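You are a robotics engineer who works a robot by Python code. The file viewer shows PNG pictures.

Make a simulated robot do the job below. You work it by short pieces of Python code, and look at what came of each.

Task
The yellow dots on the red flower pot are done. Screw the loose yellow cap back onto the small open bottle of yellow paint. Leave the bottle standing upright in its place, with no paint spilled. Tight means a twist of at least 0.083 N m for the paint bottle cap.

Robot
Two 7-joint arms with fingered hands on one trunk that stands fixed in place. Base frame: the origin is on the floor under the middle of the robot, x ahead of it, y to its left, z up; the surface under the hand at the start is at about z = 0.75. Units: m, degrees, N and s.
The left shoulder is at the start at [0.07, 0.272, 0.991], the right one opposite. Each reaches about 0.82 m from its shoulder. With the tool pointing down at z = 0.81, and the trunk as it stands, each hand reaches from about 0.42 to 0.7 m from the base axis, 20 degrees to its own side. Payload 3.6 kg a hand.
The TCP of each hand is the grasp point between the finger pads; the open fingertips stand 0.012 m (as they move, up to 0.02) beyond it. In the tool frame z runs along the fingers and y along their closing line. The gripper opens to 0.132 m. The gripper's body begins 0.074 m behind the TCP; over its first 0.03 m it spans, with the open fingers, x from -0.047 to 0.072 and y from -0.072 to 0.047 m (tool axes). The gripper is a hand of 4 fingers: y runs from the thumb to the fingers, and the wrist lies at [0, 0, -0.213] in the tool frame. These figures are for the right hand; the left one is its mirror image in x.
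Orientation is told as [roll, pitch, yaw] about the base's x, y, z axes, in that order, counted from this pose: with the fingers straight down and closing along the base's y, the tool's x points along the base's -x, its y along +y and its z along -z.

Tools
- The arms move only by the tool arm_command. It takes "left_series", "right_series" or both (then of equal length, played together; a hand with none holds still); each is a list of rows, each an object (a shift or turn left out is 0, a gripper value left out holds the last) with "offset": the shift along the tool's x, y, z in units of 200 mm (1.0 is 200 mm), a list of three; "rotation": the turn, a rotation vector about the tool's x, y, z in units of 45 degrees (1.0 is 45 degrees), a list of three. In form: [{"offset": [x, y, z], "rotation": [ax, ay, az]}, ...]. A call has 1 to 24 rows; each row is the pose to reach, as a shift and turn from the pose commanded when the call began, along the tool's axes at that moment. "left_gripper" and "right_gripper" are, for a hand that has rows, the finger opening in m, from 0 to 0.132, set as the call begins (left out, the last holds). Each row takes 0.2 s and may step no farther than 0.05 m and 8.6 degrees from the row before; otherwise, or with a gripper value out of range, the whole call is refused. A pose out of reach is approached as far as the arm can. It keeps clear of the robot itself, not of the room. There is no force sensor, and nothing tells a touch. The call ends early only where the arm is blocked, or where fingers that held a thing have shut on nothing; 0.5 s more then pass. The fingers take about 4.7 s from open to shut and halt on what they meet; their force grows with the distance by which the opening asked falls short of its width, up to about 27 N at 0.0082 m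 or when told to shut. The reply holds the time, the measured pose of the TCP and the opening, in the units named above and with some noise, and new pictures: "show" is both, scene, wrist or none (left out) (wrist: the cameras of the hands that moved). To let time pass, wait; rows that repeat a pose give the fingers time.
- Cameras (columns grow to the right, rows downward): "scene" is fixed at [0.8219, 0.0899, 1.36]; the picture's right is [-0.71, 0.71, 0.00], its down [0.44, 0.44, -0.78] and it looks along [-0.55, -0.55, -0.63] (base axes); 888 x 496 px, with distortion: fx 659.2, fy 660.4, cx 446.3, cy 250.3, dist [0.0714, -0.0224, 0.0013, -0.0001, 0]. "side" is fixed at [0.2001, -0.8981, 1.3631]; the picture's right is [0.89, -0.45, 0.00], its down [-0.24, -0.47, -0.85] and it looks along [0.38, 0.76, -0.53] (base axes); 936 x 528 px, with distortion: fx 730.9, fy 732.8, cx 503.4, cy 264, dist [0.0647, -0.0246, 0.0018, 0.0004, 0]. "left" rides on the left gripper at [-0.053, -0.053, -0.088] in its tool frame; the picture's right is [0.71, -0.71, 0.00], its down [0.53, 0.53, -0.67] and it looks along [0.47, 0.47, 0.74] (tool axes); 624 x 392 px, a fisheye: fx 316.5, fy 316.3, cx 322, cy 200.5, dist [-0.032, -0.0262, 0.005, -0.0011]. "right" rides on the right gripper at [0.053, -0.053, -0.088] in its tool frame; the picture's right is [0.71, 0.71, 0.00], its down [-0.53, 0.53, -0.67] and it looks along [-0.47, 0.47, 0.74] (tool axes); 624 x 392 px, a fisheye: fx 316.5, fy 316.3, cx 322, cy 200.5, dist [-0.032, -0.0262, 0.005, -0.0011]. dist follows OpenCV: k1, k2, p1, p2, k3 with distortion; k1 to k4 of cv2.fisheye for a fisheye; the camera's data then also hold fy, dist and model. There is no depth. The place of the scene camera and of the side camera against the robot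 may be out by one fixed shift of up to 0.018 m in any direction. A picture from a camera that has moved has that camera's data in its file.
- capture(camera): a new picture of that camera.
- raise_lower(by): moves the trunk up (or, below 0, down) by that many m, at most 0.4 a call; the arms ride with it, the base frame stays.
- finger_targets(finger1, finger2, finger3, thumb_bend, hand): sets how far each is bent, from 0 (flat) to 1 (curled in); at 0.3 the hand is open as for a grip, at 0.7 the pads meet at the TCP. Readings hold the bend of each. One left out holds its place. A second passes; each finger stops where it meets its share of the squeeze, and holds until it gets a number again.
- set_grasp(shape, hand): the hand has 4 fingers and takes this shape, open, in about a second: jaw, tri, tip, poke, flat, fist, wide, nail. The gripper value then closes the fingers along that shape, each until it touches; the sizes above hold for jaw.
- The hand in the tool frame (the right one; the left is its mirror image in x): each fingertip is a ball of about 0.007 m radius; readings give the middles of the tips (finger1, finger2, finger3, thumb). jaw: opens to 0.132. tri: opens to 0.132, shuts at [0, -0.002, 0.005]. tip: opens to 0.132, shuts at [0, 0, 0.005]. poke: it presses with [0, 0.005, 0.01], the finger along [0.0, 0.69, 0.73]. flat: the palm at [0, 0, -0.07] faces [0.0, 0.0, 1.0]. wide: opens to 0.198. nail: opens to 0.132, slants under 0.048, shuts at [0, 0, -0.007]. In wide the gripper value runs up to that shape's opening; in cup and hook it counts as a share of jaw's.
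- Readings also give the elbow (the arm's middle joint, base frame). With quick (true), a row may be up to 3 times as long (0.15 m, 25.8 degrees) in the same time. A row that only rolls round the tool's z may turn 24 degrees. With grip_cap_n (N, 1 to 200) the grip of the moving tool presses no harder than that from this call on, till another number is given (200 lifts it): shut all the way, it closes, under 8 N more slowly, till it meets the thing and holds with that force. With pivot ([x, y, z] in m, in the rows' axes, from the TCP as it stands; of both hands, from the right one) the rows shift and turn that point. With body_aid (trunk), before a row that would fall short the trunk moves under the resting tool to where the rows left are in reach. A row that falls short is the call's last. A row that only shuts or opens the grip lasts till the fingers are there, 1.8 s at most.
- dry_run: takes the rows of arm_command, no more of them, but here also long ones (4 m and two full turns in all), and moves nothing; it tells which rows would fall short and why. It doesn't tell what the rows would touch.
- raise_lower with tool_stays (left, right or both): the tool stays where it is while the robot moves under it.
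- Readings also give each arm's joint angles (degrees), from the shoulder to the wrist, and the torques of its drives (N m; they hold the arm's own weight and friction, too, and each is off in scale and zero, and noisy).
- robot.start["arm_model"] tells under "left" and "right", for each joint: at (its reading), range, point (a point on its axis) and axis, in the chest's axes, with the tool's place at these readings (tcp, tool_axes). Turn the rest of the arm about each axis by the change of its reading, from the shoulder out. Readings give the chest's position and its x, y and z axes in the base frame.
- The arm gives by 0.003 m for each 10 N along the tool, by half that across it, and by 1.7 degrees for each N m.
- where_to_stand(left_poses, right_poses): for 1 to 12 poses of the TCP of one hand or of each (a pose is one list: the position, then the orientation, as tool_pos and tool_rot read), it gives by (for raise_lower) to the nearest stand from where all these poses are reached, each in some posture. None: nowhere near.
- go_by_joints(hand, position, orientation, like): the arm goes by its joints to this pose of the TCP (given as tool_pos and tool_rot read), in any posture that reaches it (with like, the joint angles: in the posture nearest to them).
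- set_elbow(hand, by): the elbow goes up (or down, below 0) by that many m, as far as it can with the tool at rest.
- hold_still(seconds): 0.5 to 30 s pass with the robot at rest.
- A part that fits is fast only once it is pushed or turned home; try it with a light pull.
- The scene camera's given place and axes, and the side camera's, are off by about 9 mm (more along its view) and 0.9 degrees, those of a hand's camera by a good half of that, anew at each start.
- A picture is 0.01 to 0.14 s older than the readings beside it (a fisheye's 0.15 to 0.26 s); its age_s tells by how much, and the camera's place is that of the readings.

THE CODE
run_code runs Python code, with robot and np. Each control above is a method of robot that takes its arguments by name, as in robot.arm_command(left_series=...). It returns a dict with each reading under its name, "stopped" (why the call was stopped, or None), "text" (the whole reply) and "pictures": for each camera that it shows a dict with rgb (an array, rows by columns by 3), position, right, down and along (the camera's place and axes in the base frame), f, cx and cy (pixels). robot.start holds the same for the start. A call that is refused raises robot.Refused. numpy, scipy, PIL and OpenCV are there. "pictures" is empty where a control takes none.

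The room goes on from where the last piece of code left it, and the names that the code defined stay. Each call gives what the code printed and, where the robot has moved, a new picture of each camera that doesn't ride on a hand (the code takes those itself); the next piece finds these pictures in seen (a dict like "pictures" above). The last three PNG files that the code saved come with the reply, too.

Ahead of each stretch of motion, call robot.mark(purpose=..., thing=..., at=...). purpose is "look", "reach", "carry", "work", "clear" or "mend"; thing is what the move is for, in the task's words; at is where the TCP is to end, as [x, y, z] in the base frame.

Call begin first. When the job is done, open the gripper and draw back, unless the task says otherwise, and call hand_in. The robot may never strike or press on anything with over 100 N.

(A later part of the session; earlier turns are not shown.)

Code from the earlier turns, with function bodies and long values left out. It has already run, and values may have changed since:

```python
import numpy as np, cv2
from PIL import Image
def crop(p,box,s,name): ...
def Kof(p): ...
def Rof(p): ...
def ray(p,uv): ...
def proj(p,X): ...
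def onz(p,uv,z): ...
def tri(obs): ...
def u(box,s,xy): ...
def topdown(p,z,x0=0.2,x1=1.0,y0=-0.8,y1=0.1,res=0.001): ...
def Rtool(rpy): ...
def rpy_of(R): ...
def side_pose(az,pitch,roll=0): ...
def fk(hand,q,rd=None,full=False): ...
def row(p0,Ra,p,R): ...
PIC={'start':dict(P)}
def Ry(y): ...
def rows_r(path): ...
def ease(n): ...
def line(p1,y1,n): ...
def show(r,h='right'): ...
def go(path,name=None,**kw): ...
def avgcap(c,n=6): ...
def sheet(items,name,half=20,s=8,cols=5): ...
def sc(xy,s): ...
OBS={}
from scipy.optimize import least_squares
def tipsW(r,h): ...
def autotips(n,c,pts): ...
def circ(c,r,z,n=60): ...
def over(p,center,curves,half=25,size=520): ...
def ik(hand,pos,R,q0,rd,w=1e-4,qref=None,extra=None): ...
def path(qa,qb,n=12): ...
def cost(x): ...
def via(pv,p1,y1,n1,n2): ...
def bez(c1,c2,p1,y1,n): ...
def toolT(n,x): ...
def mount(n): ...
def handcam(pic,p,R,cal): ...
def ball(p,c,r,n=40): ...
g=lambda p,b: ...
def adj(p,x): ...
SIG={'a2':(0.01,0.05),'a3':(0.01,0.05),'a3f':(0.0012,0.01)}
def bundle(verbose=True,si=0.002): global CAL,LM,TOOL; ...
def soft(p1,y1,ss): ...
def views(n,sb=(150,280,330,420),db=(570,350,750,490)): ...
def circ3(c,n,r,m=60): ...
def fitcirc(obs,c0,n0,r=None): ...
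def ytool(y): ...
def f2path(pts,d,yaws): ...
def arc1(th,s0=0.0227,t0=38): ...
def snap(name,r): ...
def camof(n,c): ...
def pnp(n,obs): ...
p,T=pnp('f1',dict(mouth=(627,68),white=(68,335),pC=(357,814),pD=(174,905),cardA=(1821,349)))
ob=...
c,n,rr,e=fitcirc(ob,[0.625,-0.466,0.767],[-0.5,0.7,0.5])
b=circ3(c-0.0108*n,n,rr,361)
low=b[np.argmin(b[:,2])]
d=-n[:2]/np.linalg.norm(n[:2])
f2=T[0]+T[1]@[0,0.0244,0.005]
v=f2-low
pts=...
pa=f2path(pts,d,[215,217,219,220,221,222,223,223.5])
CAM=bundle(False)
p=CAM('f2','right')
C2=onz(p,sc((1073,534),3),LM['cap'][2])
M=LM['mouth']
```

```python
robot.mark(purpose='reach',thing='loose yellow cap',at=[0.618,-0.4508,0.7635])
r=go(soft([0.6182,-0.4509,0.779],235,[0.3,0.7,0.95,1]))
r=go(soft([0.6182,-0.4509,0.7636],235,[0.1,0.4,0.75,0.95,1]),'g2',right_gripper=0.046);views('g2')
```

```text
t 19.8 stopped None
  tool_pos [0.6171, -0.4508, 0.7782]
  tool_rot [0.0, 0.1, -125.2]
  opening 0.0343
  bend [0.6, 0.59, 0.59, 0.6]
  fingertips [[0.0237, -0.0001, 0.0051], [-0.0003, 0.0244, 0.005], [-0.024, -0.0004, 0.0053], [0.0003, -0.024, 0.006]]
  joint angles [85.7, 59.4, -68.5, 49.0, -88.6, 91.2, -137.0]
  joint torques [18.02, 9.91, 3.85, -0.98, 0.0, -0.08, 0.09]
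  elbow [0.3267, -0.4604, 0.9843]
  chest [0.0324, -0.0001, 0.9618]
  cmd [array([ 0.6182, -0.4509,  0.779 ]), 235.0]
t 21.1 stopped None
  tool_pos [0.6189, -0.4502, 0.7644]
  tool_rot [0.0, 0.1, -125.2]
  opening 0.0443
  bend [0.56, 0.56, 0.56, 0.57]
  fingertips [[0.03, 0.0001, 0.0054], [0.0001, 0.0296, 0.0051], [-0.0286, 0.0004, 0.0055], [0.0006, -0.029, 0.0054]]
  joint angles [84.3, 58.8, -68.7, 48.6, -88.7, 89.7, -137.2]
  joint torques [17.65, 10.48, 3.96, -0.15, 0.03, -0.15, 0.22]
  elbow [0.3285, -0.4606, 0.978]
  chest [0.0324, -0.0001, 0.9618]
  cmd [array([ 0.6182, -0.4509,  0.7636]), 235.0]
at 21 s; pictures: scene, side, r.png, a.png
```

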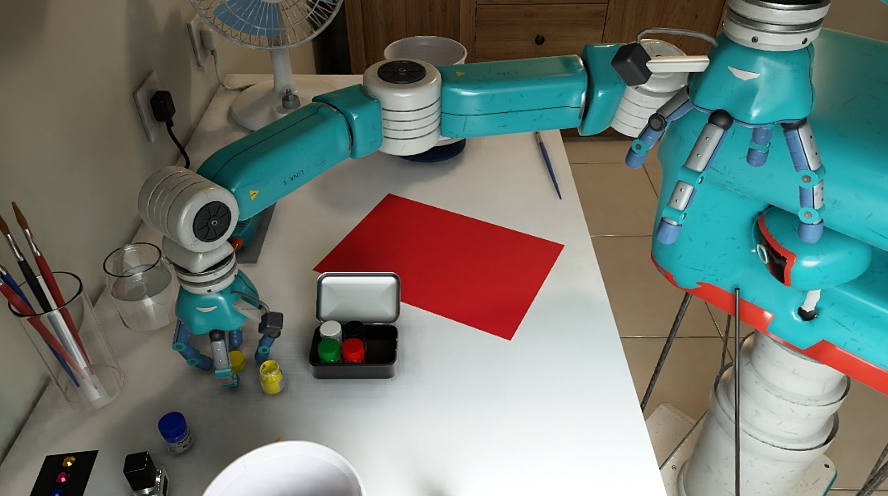

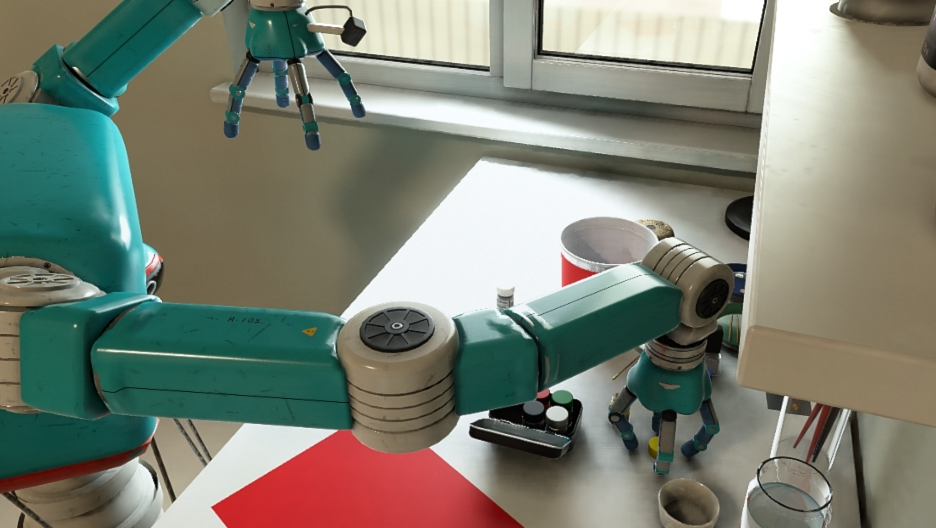

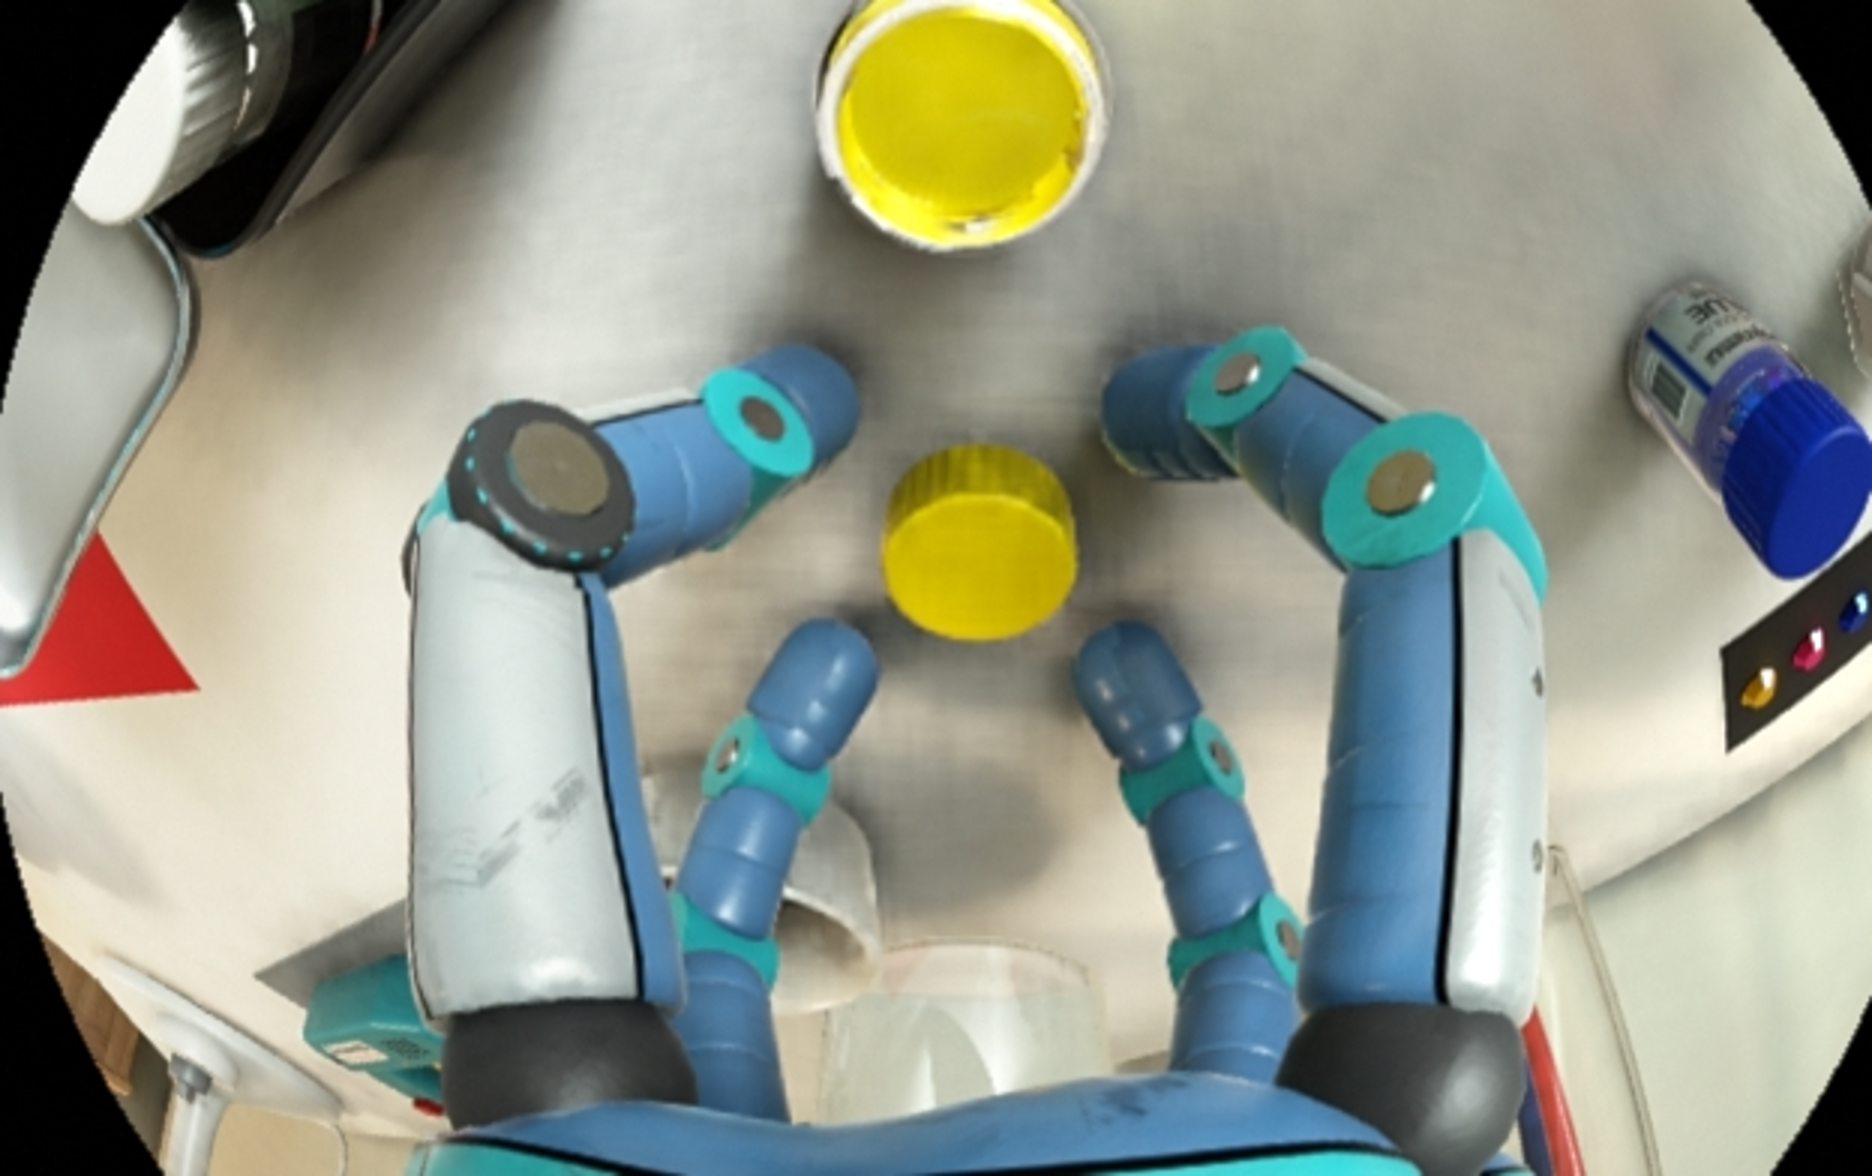

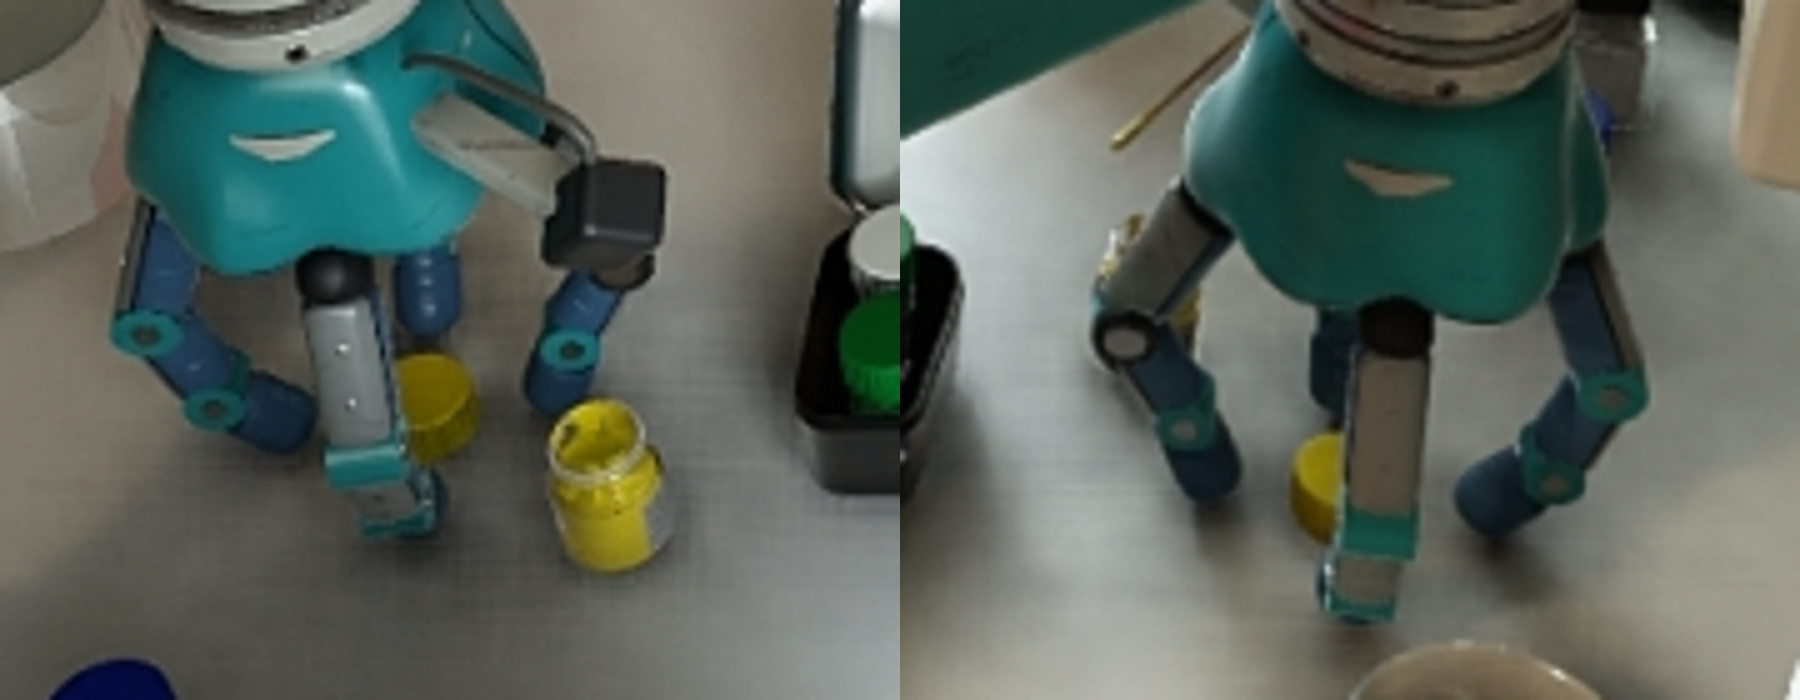

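```python
LM['cap2']=C2
p,T=pnp('g2',dict(mouth=(960,119),pC=(201,689),cardA=(1720,649),gemY=(1759,688),blue=(1819,500),cap2=(980,566)))
print(T[1].T@(C2-T[0]))
```

```text
pnp g2 true-read [-0.001   0.0005  0.    ] [ 0.16  0.08 -0.13] true [ 0.6179 -0.4497  0.7644] res [ 0.2  0.  -0.1  0.3  0.7  0.1  0.3 -0.2 -0.5  0.5 -1.9 -1.8]
[-0.0009  0.0004  0.0036]
at 21 s; pictures: none, as the robot has not moved
```

```python
r=go(soft([0.6182,-0.4513,0.7619],235,[1,1,1,1,1,1]),'g3',right_gripper=0.0,grip_cap_n=6);views('g3')
```

```text
t 22.8 stopped None
  tool_pos [0.619, -0.4508, 0.7646]
  tool_rot [0.1, 0.2, -125.2]
  opening 0.0176
  bend [0.64, 0.63, 0.64, 0.66]
  fingertips [[0.0163, 0.0001, 0.0051], [0.0, 0.0184, 0.006], [-0.0167, 0.0005, 0.0049], [-0.0002, -0.0158, 0.0064]]
  joint angles [84.2, 58.8, -68.7, 48.5, -88.8, 89.5, -137.3]
  joint torques [14.87, 9.56, 3.23, -0.15, 0.14, -0.04, 0.24]
  elbow [0.3285, -0.4606, 0.978]
  chest [0.0322, -0.0, 0.9619]
  cmd [array([ 0.6182, -0.4513,  0.7619]), 235.0]
at 23 s; pictures: scene, side, r.png, a.png
```

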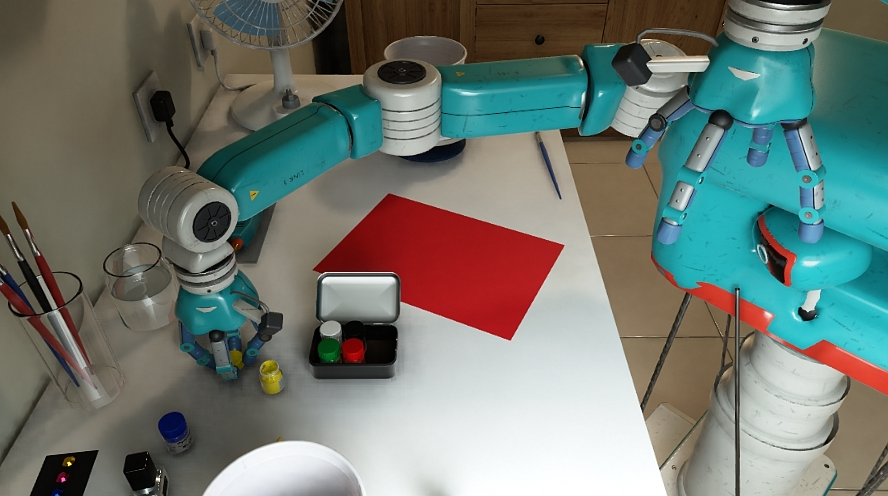

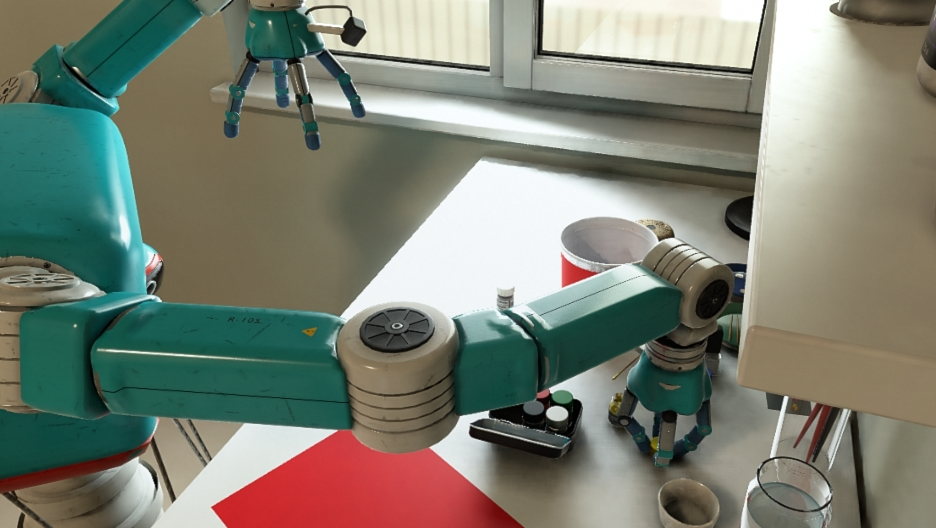

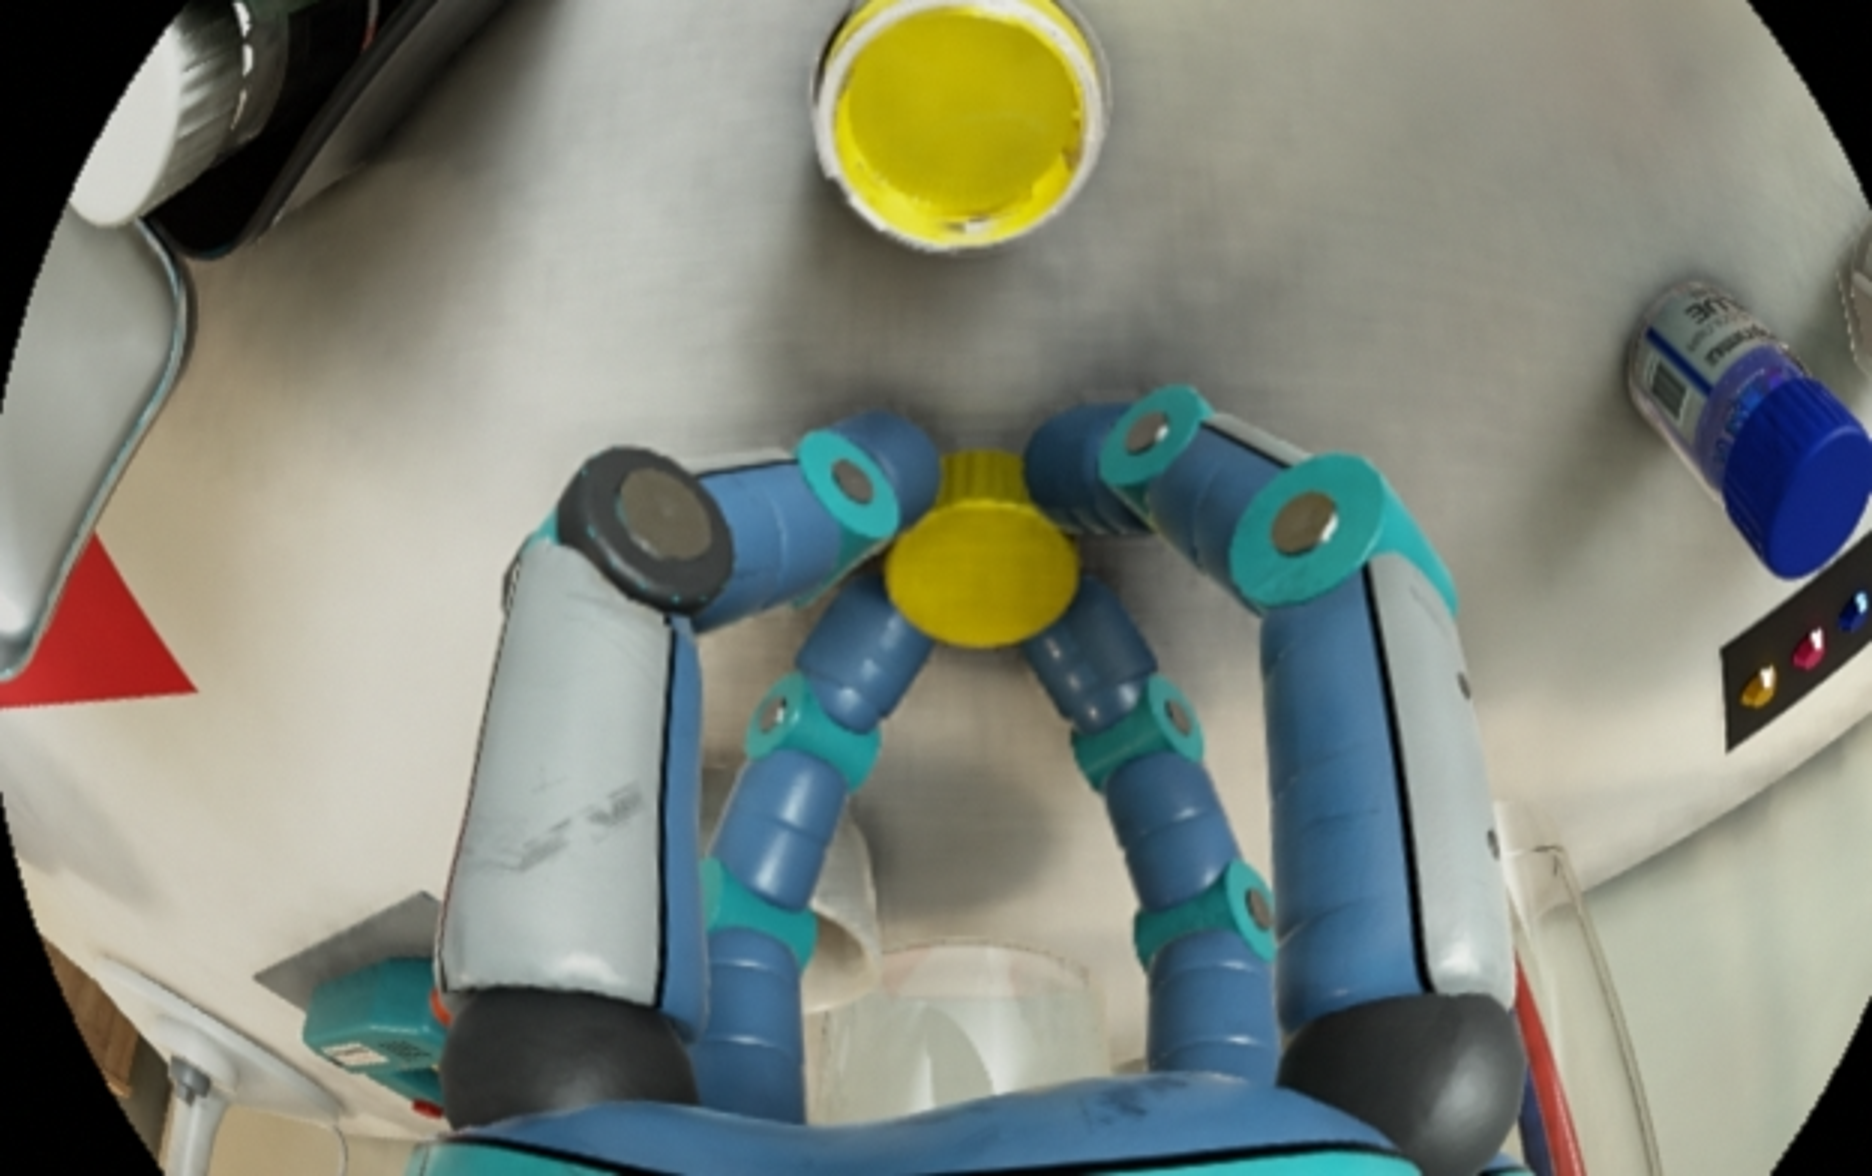

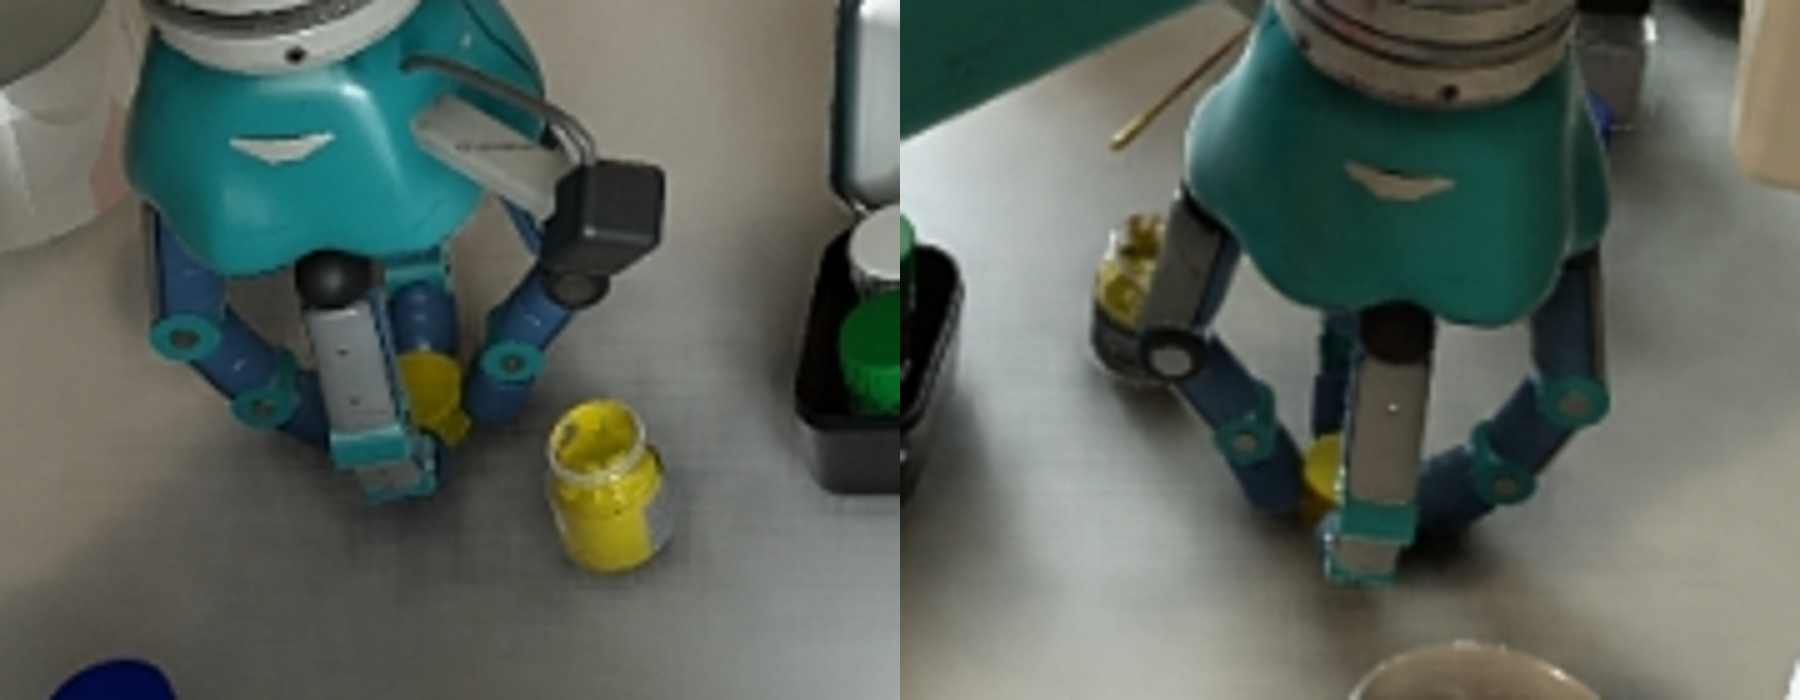

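```python
robot.mark(purpose='carry',thing='yellow cap to the bottle of yellow paint',at=[0.6058,-0.391,0.792])
pa=bez([0.6182,-0.4513,0.815],[0.614,-0.43,0.822],[0.6060,-0.3915,0.805],272,9);pa.append(pa[-1])
t=robot.dry_run(right_series=rows_r(pa))['text'];print(t);assert t.startswith('every')
r=go(pa,'c1');views('c1',sb=(180,280,360,420),db=(530,320,710,460))
```

```text
every row is in reach
right fingertips at the last pose, as now bent (base frame): [[0.605, -0.374, 0.8], [0.624, -0.391, 0.799], [0.607, -0.408, 0.8], [0.591, -0.392, 0.799]]
t 25.3 stopped None
  tool_pos [0.6066, -0.3912, 0.8064]
  tool_rot [-0.2, 0.0, -88.4]
  opening 0.0166
  bend [0.64, 0.63, 0.64, 0.66]
  fingertips [[0.0163, 0.0001, 0.0051], [0.0, 0.0184, 0.006], [-0.0167, 0.0005, 0.0049], [-0.0002, -0.0158, 0.0064]]
  joint angles [87.8, 60.3, -67.5, 61.2, -87.9, 94.3, -161.9]
  joint torques [17.63, 8.58, 4.48, -0.92, 0.07, -0.11, 0.14]
  elbow [0.3253, -0.4602, 0.9968]
  chest [0.0324, -0.0002, 0.9618]
  cmd [array([ 0.606 , -0.3915,  0.805 ]), np.float64(272.0)]
at 25 s; pictures: scene, side, r.png, a.png
```

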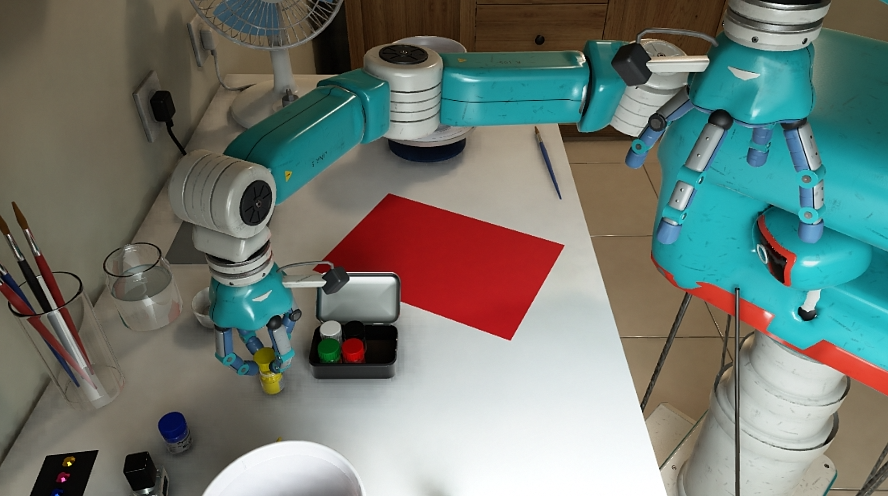

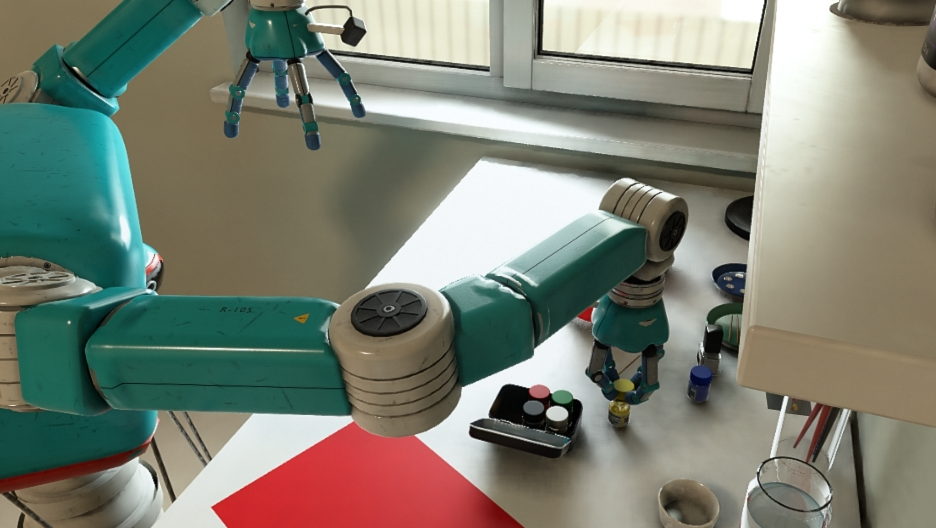

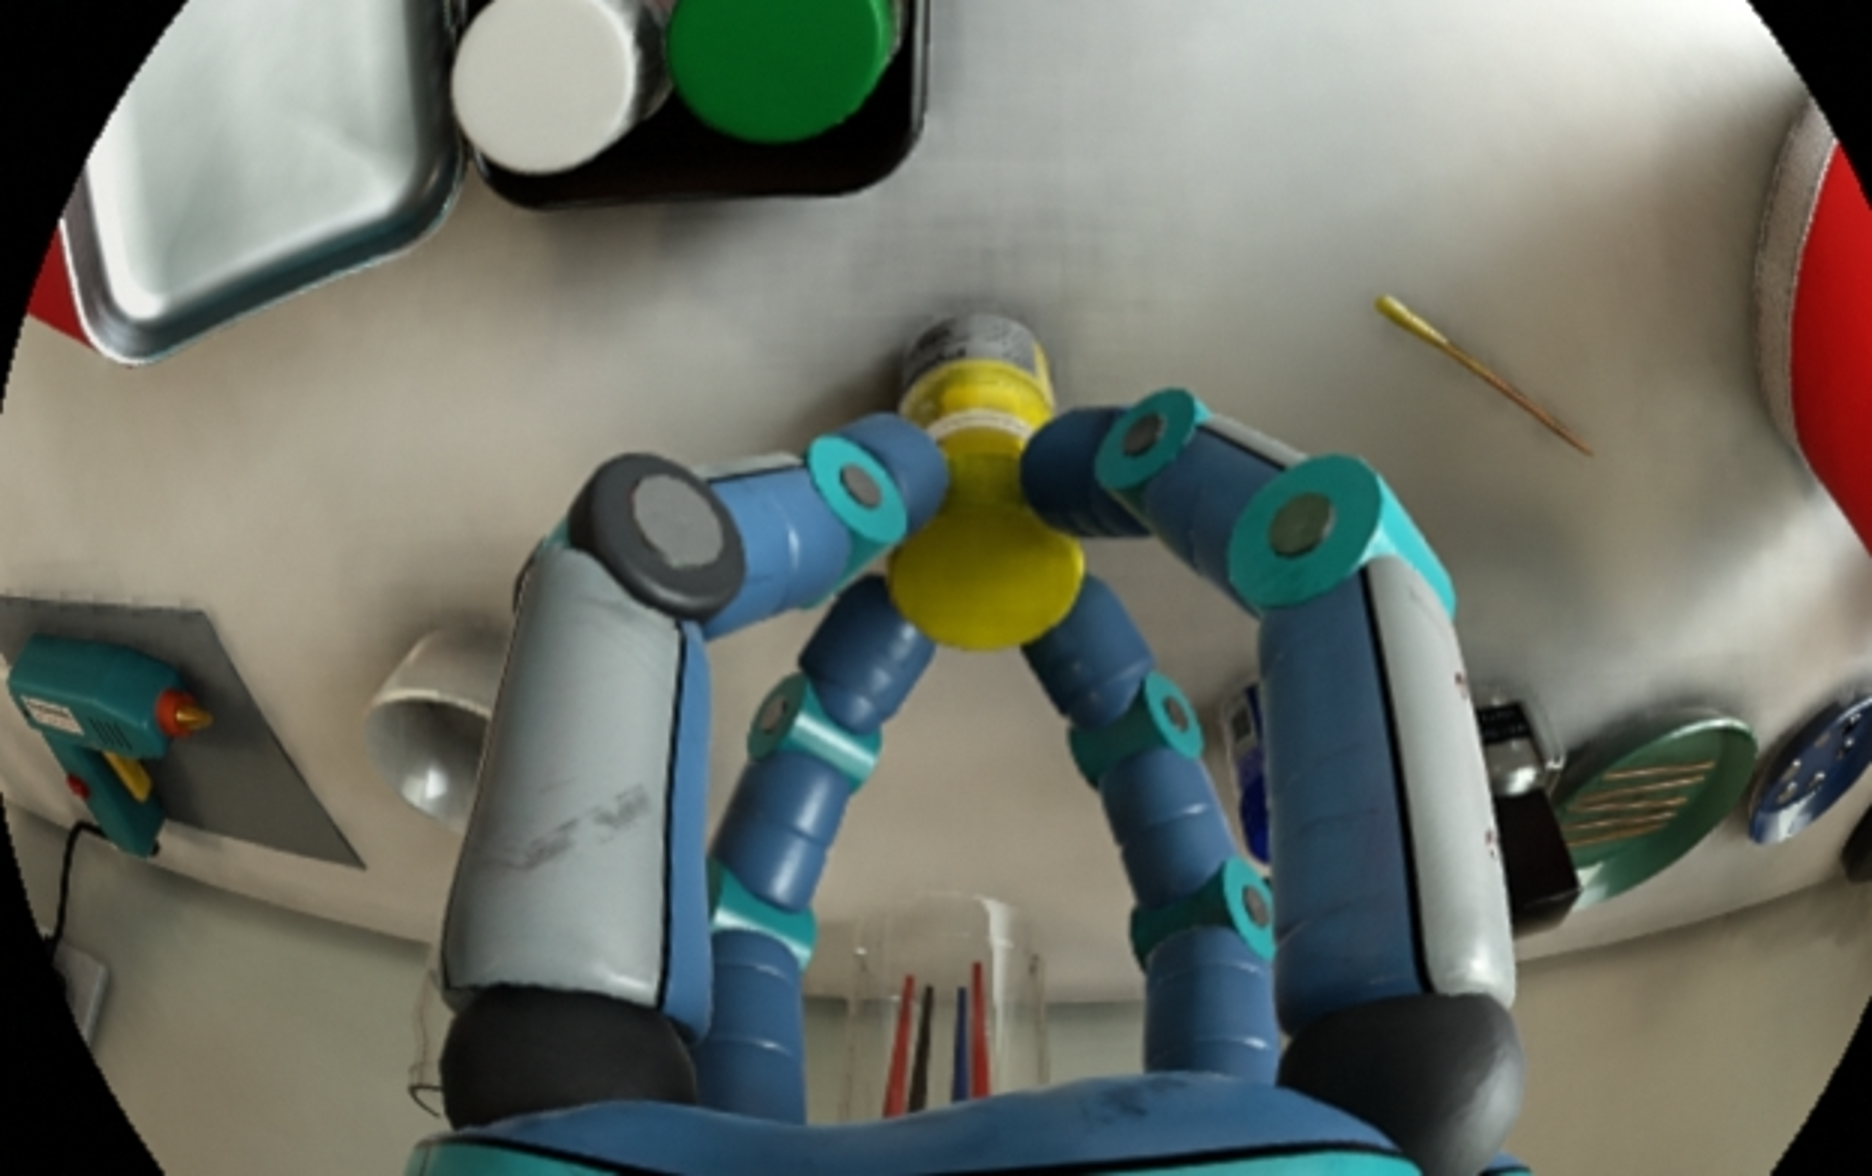

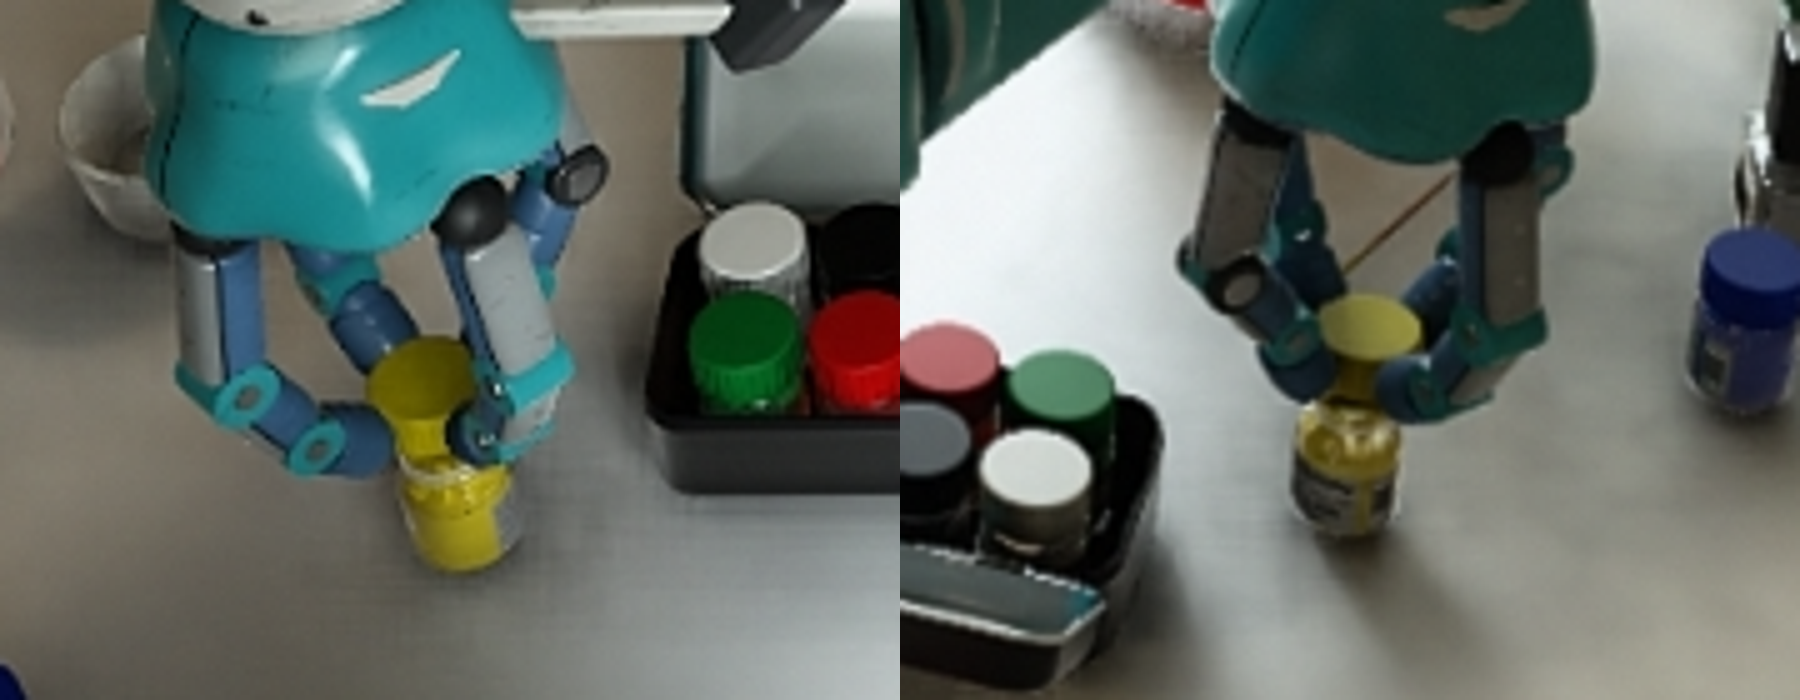

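```python
p,T=pnp('c1',dict(white=(542,78),tp=(1377,299),tq=(1594,456),matA=(365,868),matB=(205,611),green=(774,44)))
cS,cD=camof('c1','scene'),camof('c1','side')
ob=[(p,sc((986,577),3)),(cS,u((180,280),5,(425,377))),(cD,u((530,320),5,(470,328)))]
X,e=tri(ob);print('cap top',X,e,'mouth',M,'diff',X-M,'in tool',T[1].T@(X-T[0]),'tool z',T[1][:,2])
for pp,uv in ob: print(onz(pp,uv,X[2])-M)
cv=[circ(X,0.0121,X[2]),circ(X,0.0123,X[2]-0.0106),circ(M,0.0108,M[2]),circ(M,0.0125,0.769)]
Image.fromarray(np.vstack([np.hstack([over(pp,X-[0,0,0.02],k,h,620) for pp,h in [(cS,30),(cD,30),(p,70)]]) for k in (cv,[])])).save('a.png')
```

```text
pnp c1 true-read [-0.0021  0.0009 -0.0013] [-0.27  0.09 -0.05] true [ 0.6045 -0.3903  0.8051] res [-0.  -0.   0.   0.6 -0.7  0.   0.8 -0.3 -0.1  1.1 -0.  -1.1]
cap top [ 0.607  -0.3916  0.8035] [np.float64(0.0006370180408648325), np.float64(0.00046898841863460267), np.float64(0.0005286669843118925)] mouth [ 0.6058 -0.391   0.7822] diff [ 0.0012 -0.0006  0.0213] in tool [-0.0013  0.0025  0.0016] tool z [-0.005  -0.0049 -1.    ]
[0.0008 0.0001 0.0213]
[ 0.0008 -0.001   0.0213]
[ 0.0017 -0.0008  0.0213]
at 25 s; pictures: a.png
```

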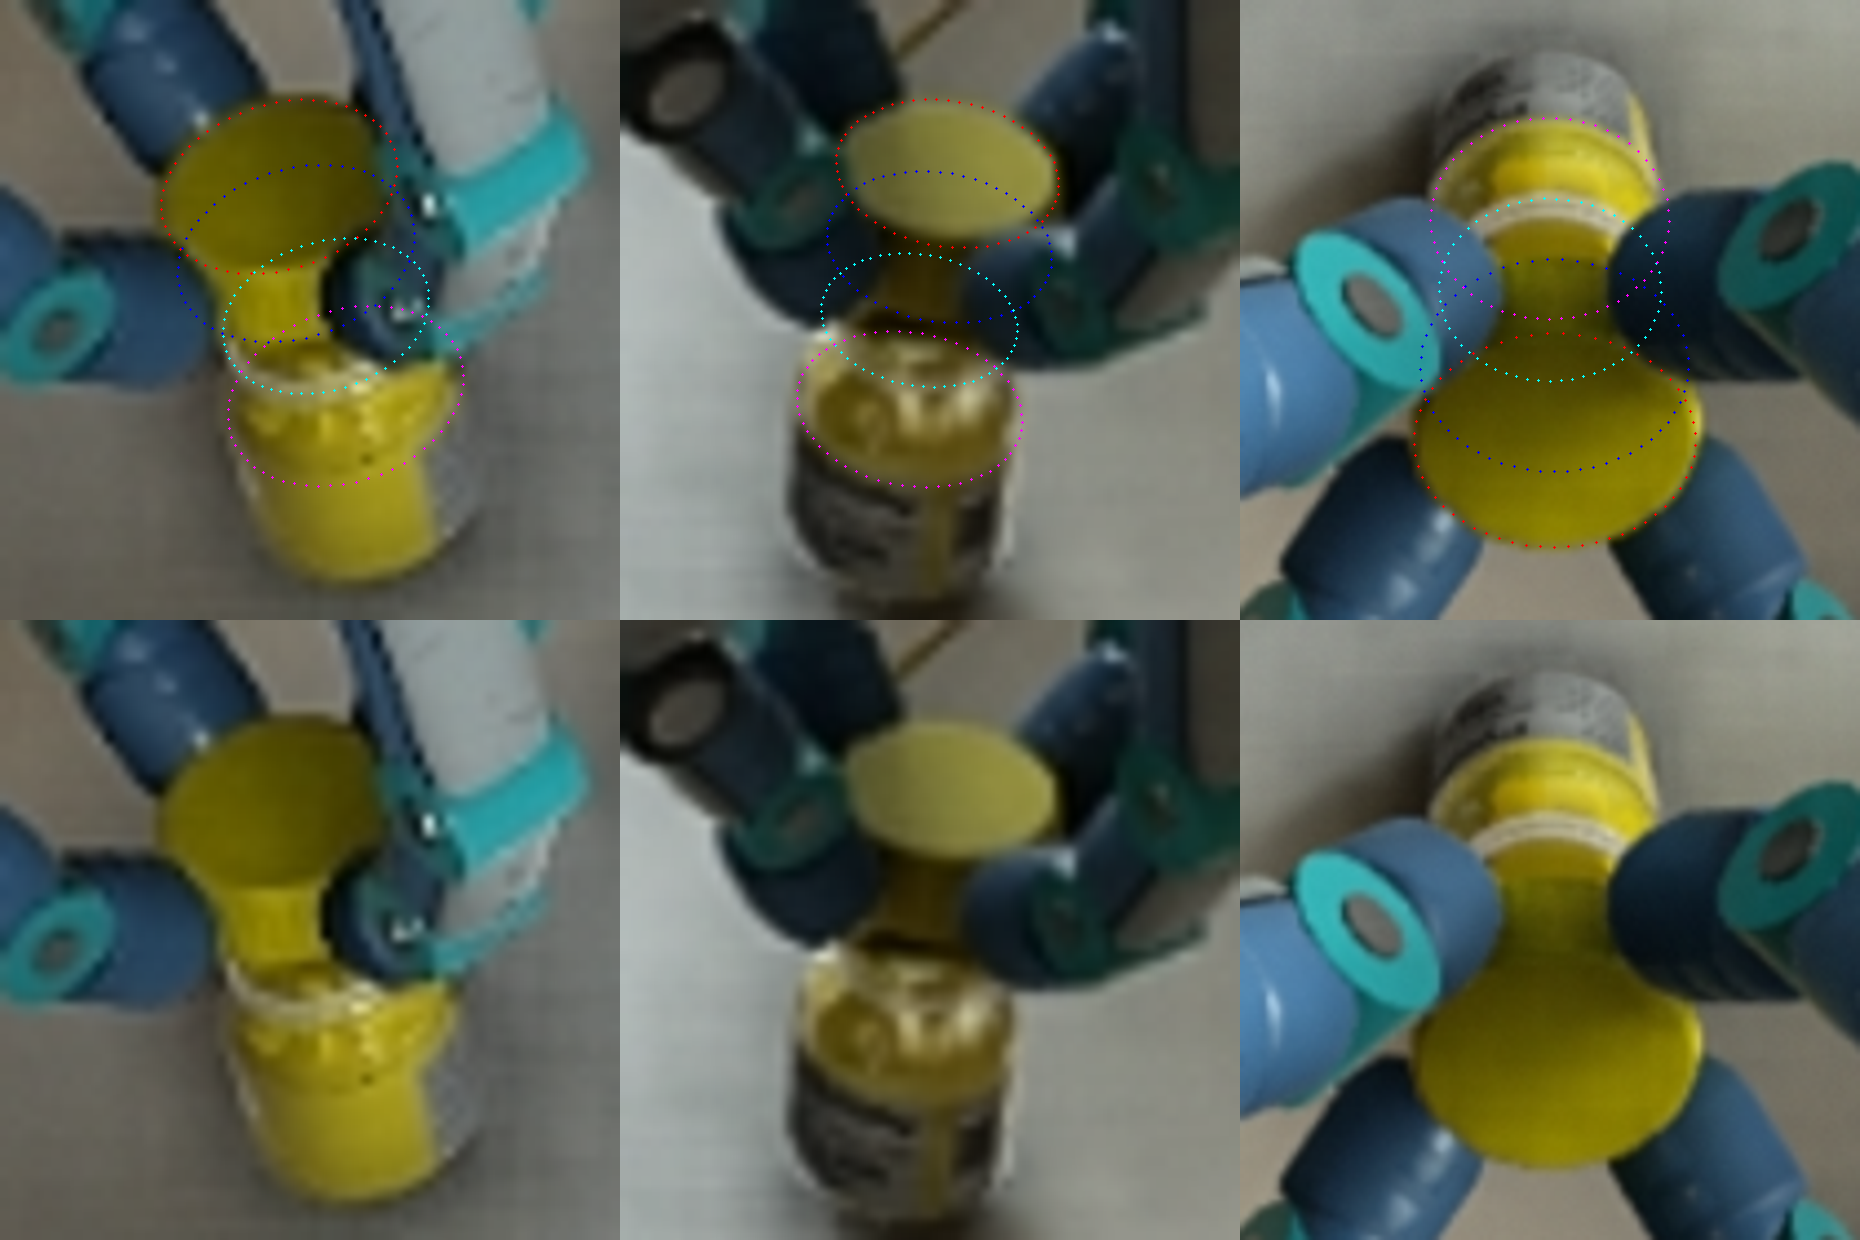

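```python
robot.mark(purpose='carry',thing='yellow cap onto the bottle of yellow paint',at=[0.605,-0.391,0.787])
pa=[(np.array([0.6050,-0.3911,z]),272) for z in [0.801,0.797,0.794,0.7925,0.7922]]
r=go(pa,'c2')
def trio(n,curves=None,name='a.png'):
    cs=[(camof(n,'scene'),30),(camof(n,'side'),30),(camof(n,'right'),70)]
    Image.fromarray(np.hstack([over(pp,M-[0,0,0.008],curves or [],h,620) for pp,h in cs])).save(name)
trio('c2')
Image.fromarray(PIC['c2']['right']['rgb']).resize((1872,1176),Image.BICUBIC).save('r.png')
```

```text
t 26.8 stopped None
  tool_pos [0.6044, -0.3908, 0.7964]
  tool_rot [0.0, 0.2, -88.3]
  opening 0.0173
  bend [0.65, 0.63, 0.64, 0.66]
  fingertips [[0.0158, -0.0007, 0.0047], [0.0, 0.0184, 0.006], [-0.0167, 0.0005, 0.0049], [-0.0002, -0.0158, 0.0064]]
  joint angles [86.8, 60.5, -67.5, 61.9, -88.0, 93.2, -161.6]
  joint torques [14.1, 6.67, 3.04, -0.62, -0.01, -0.12, 0.14]
  elbow [0.3233, -0.4614, 0.9961]
  chest [0.0319, 0.0001, 0.9619]
  cmd [array([ 0.605 , -0.3911,  0.7922]), 272]
at 27 s; pictures: scene, side, a.png, r.png
```

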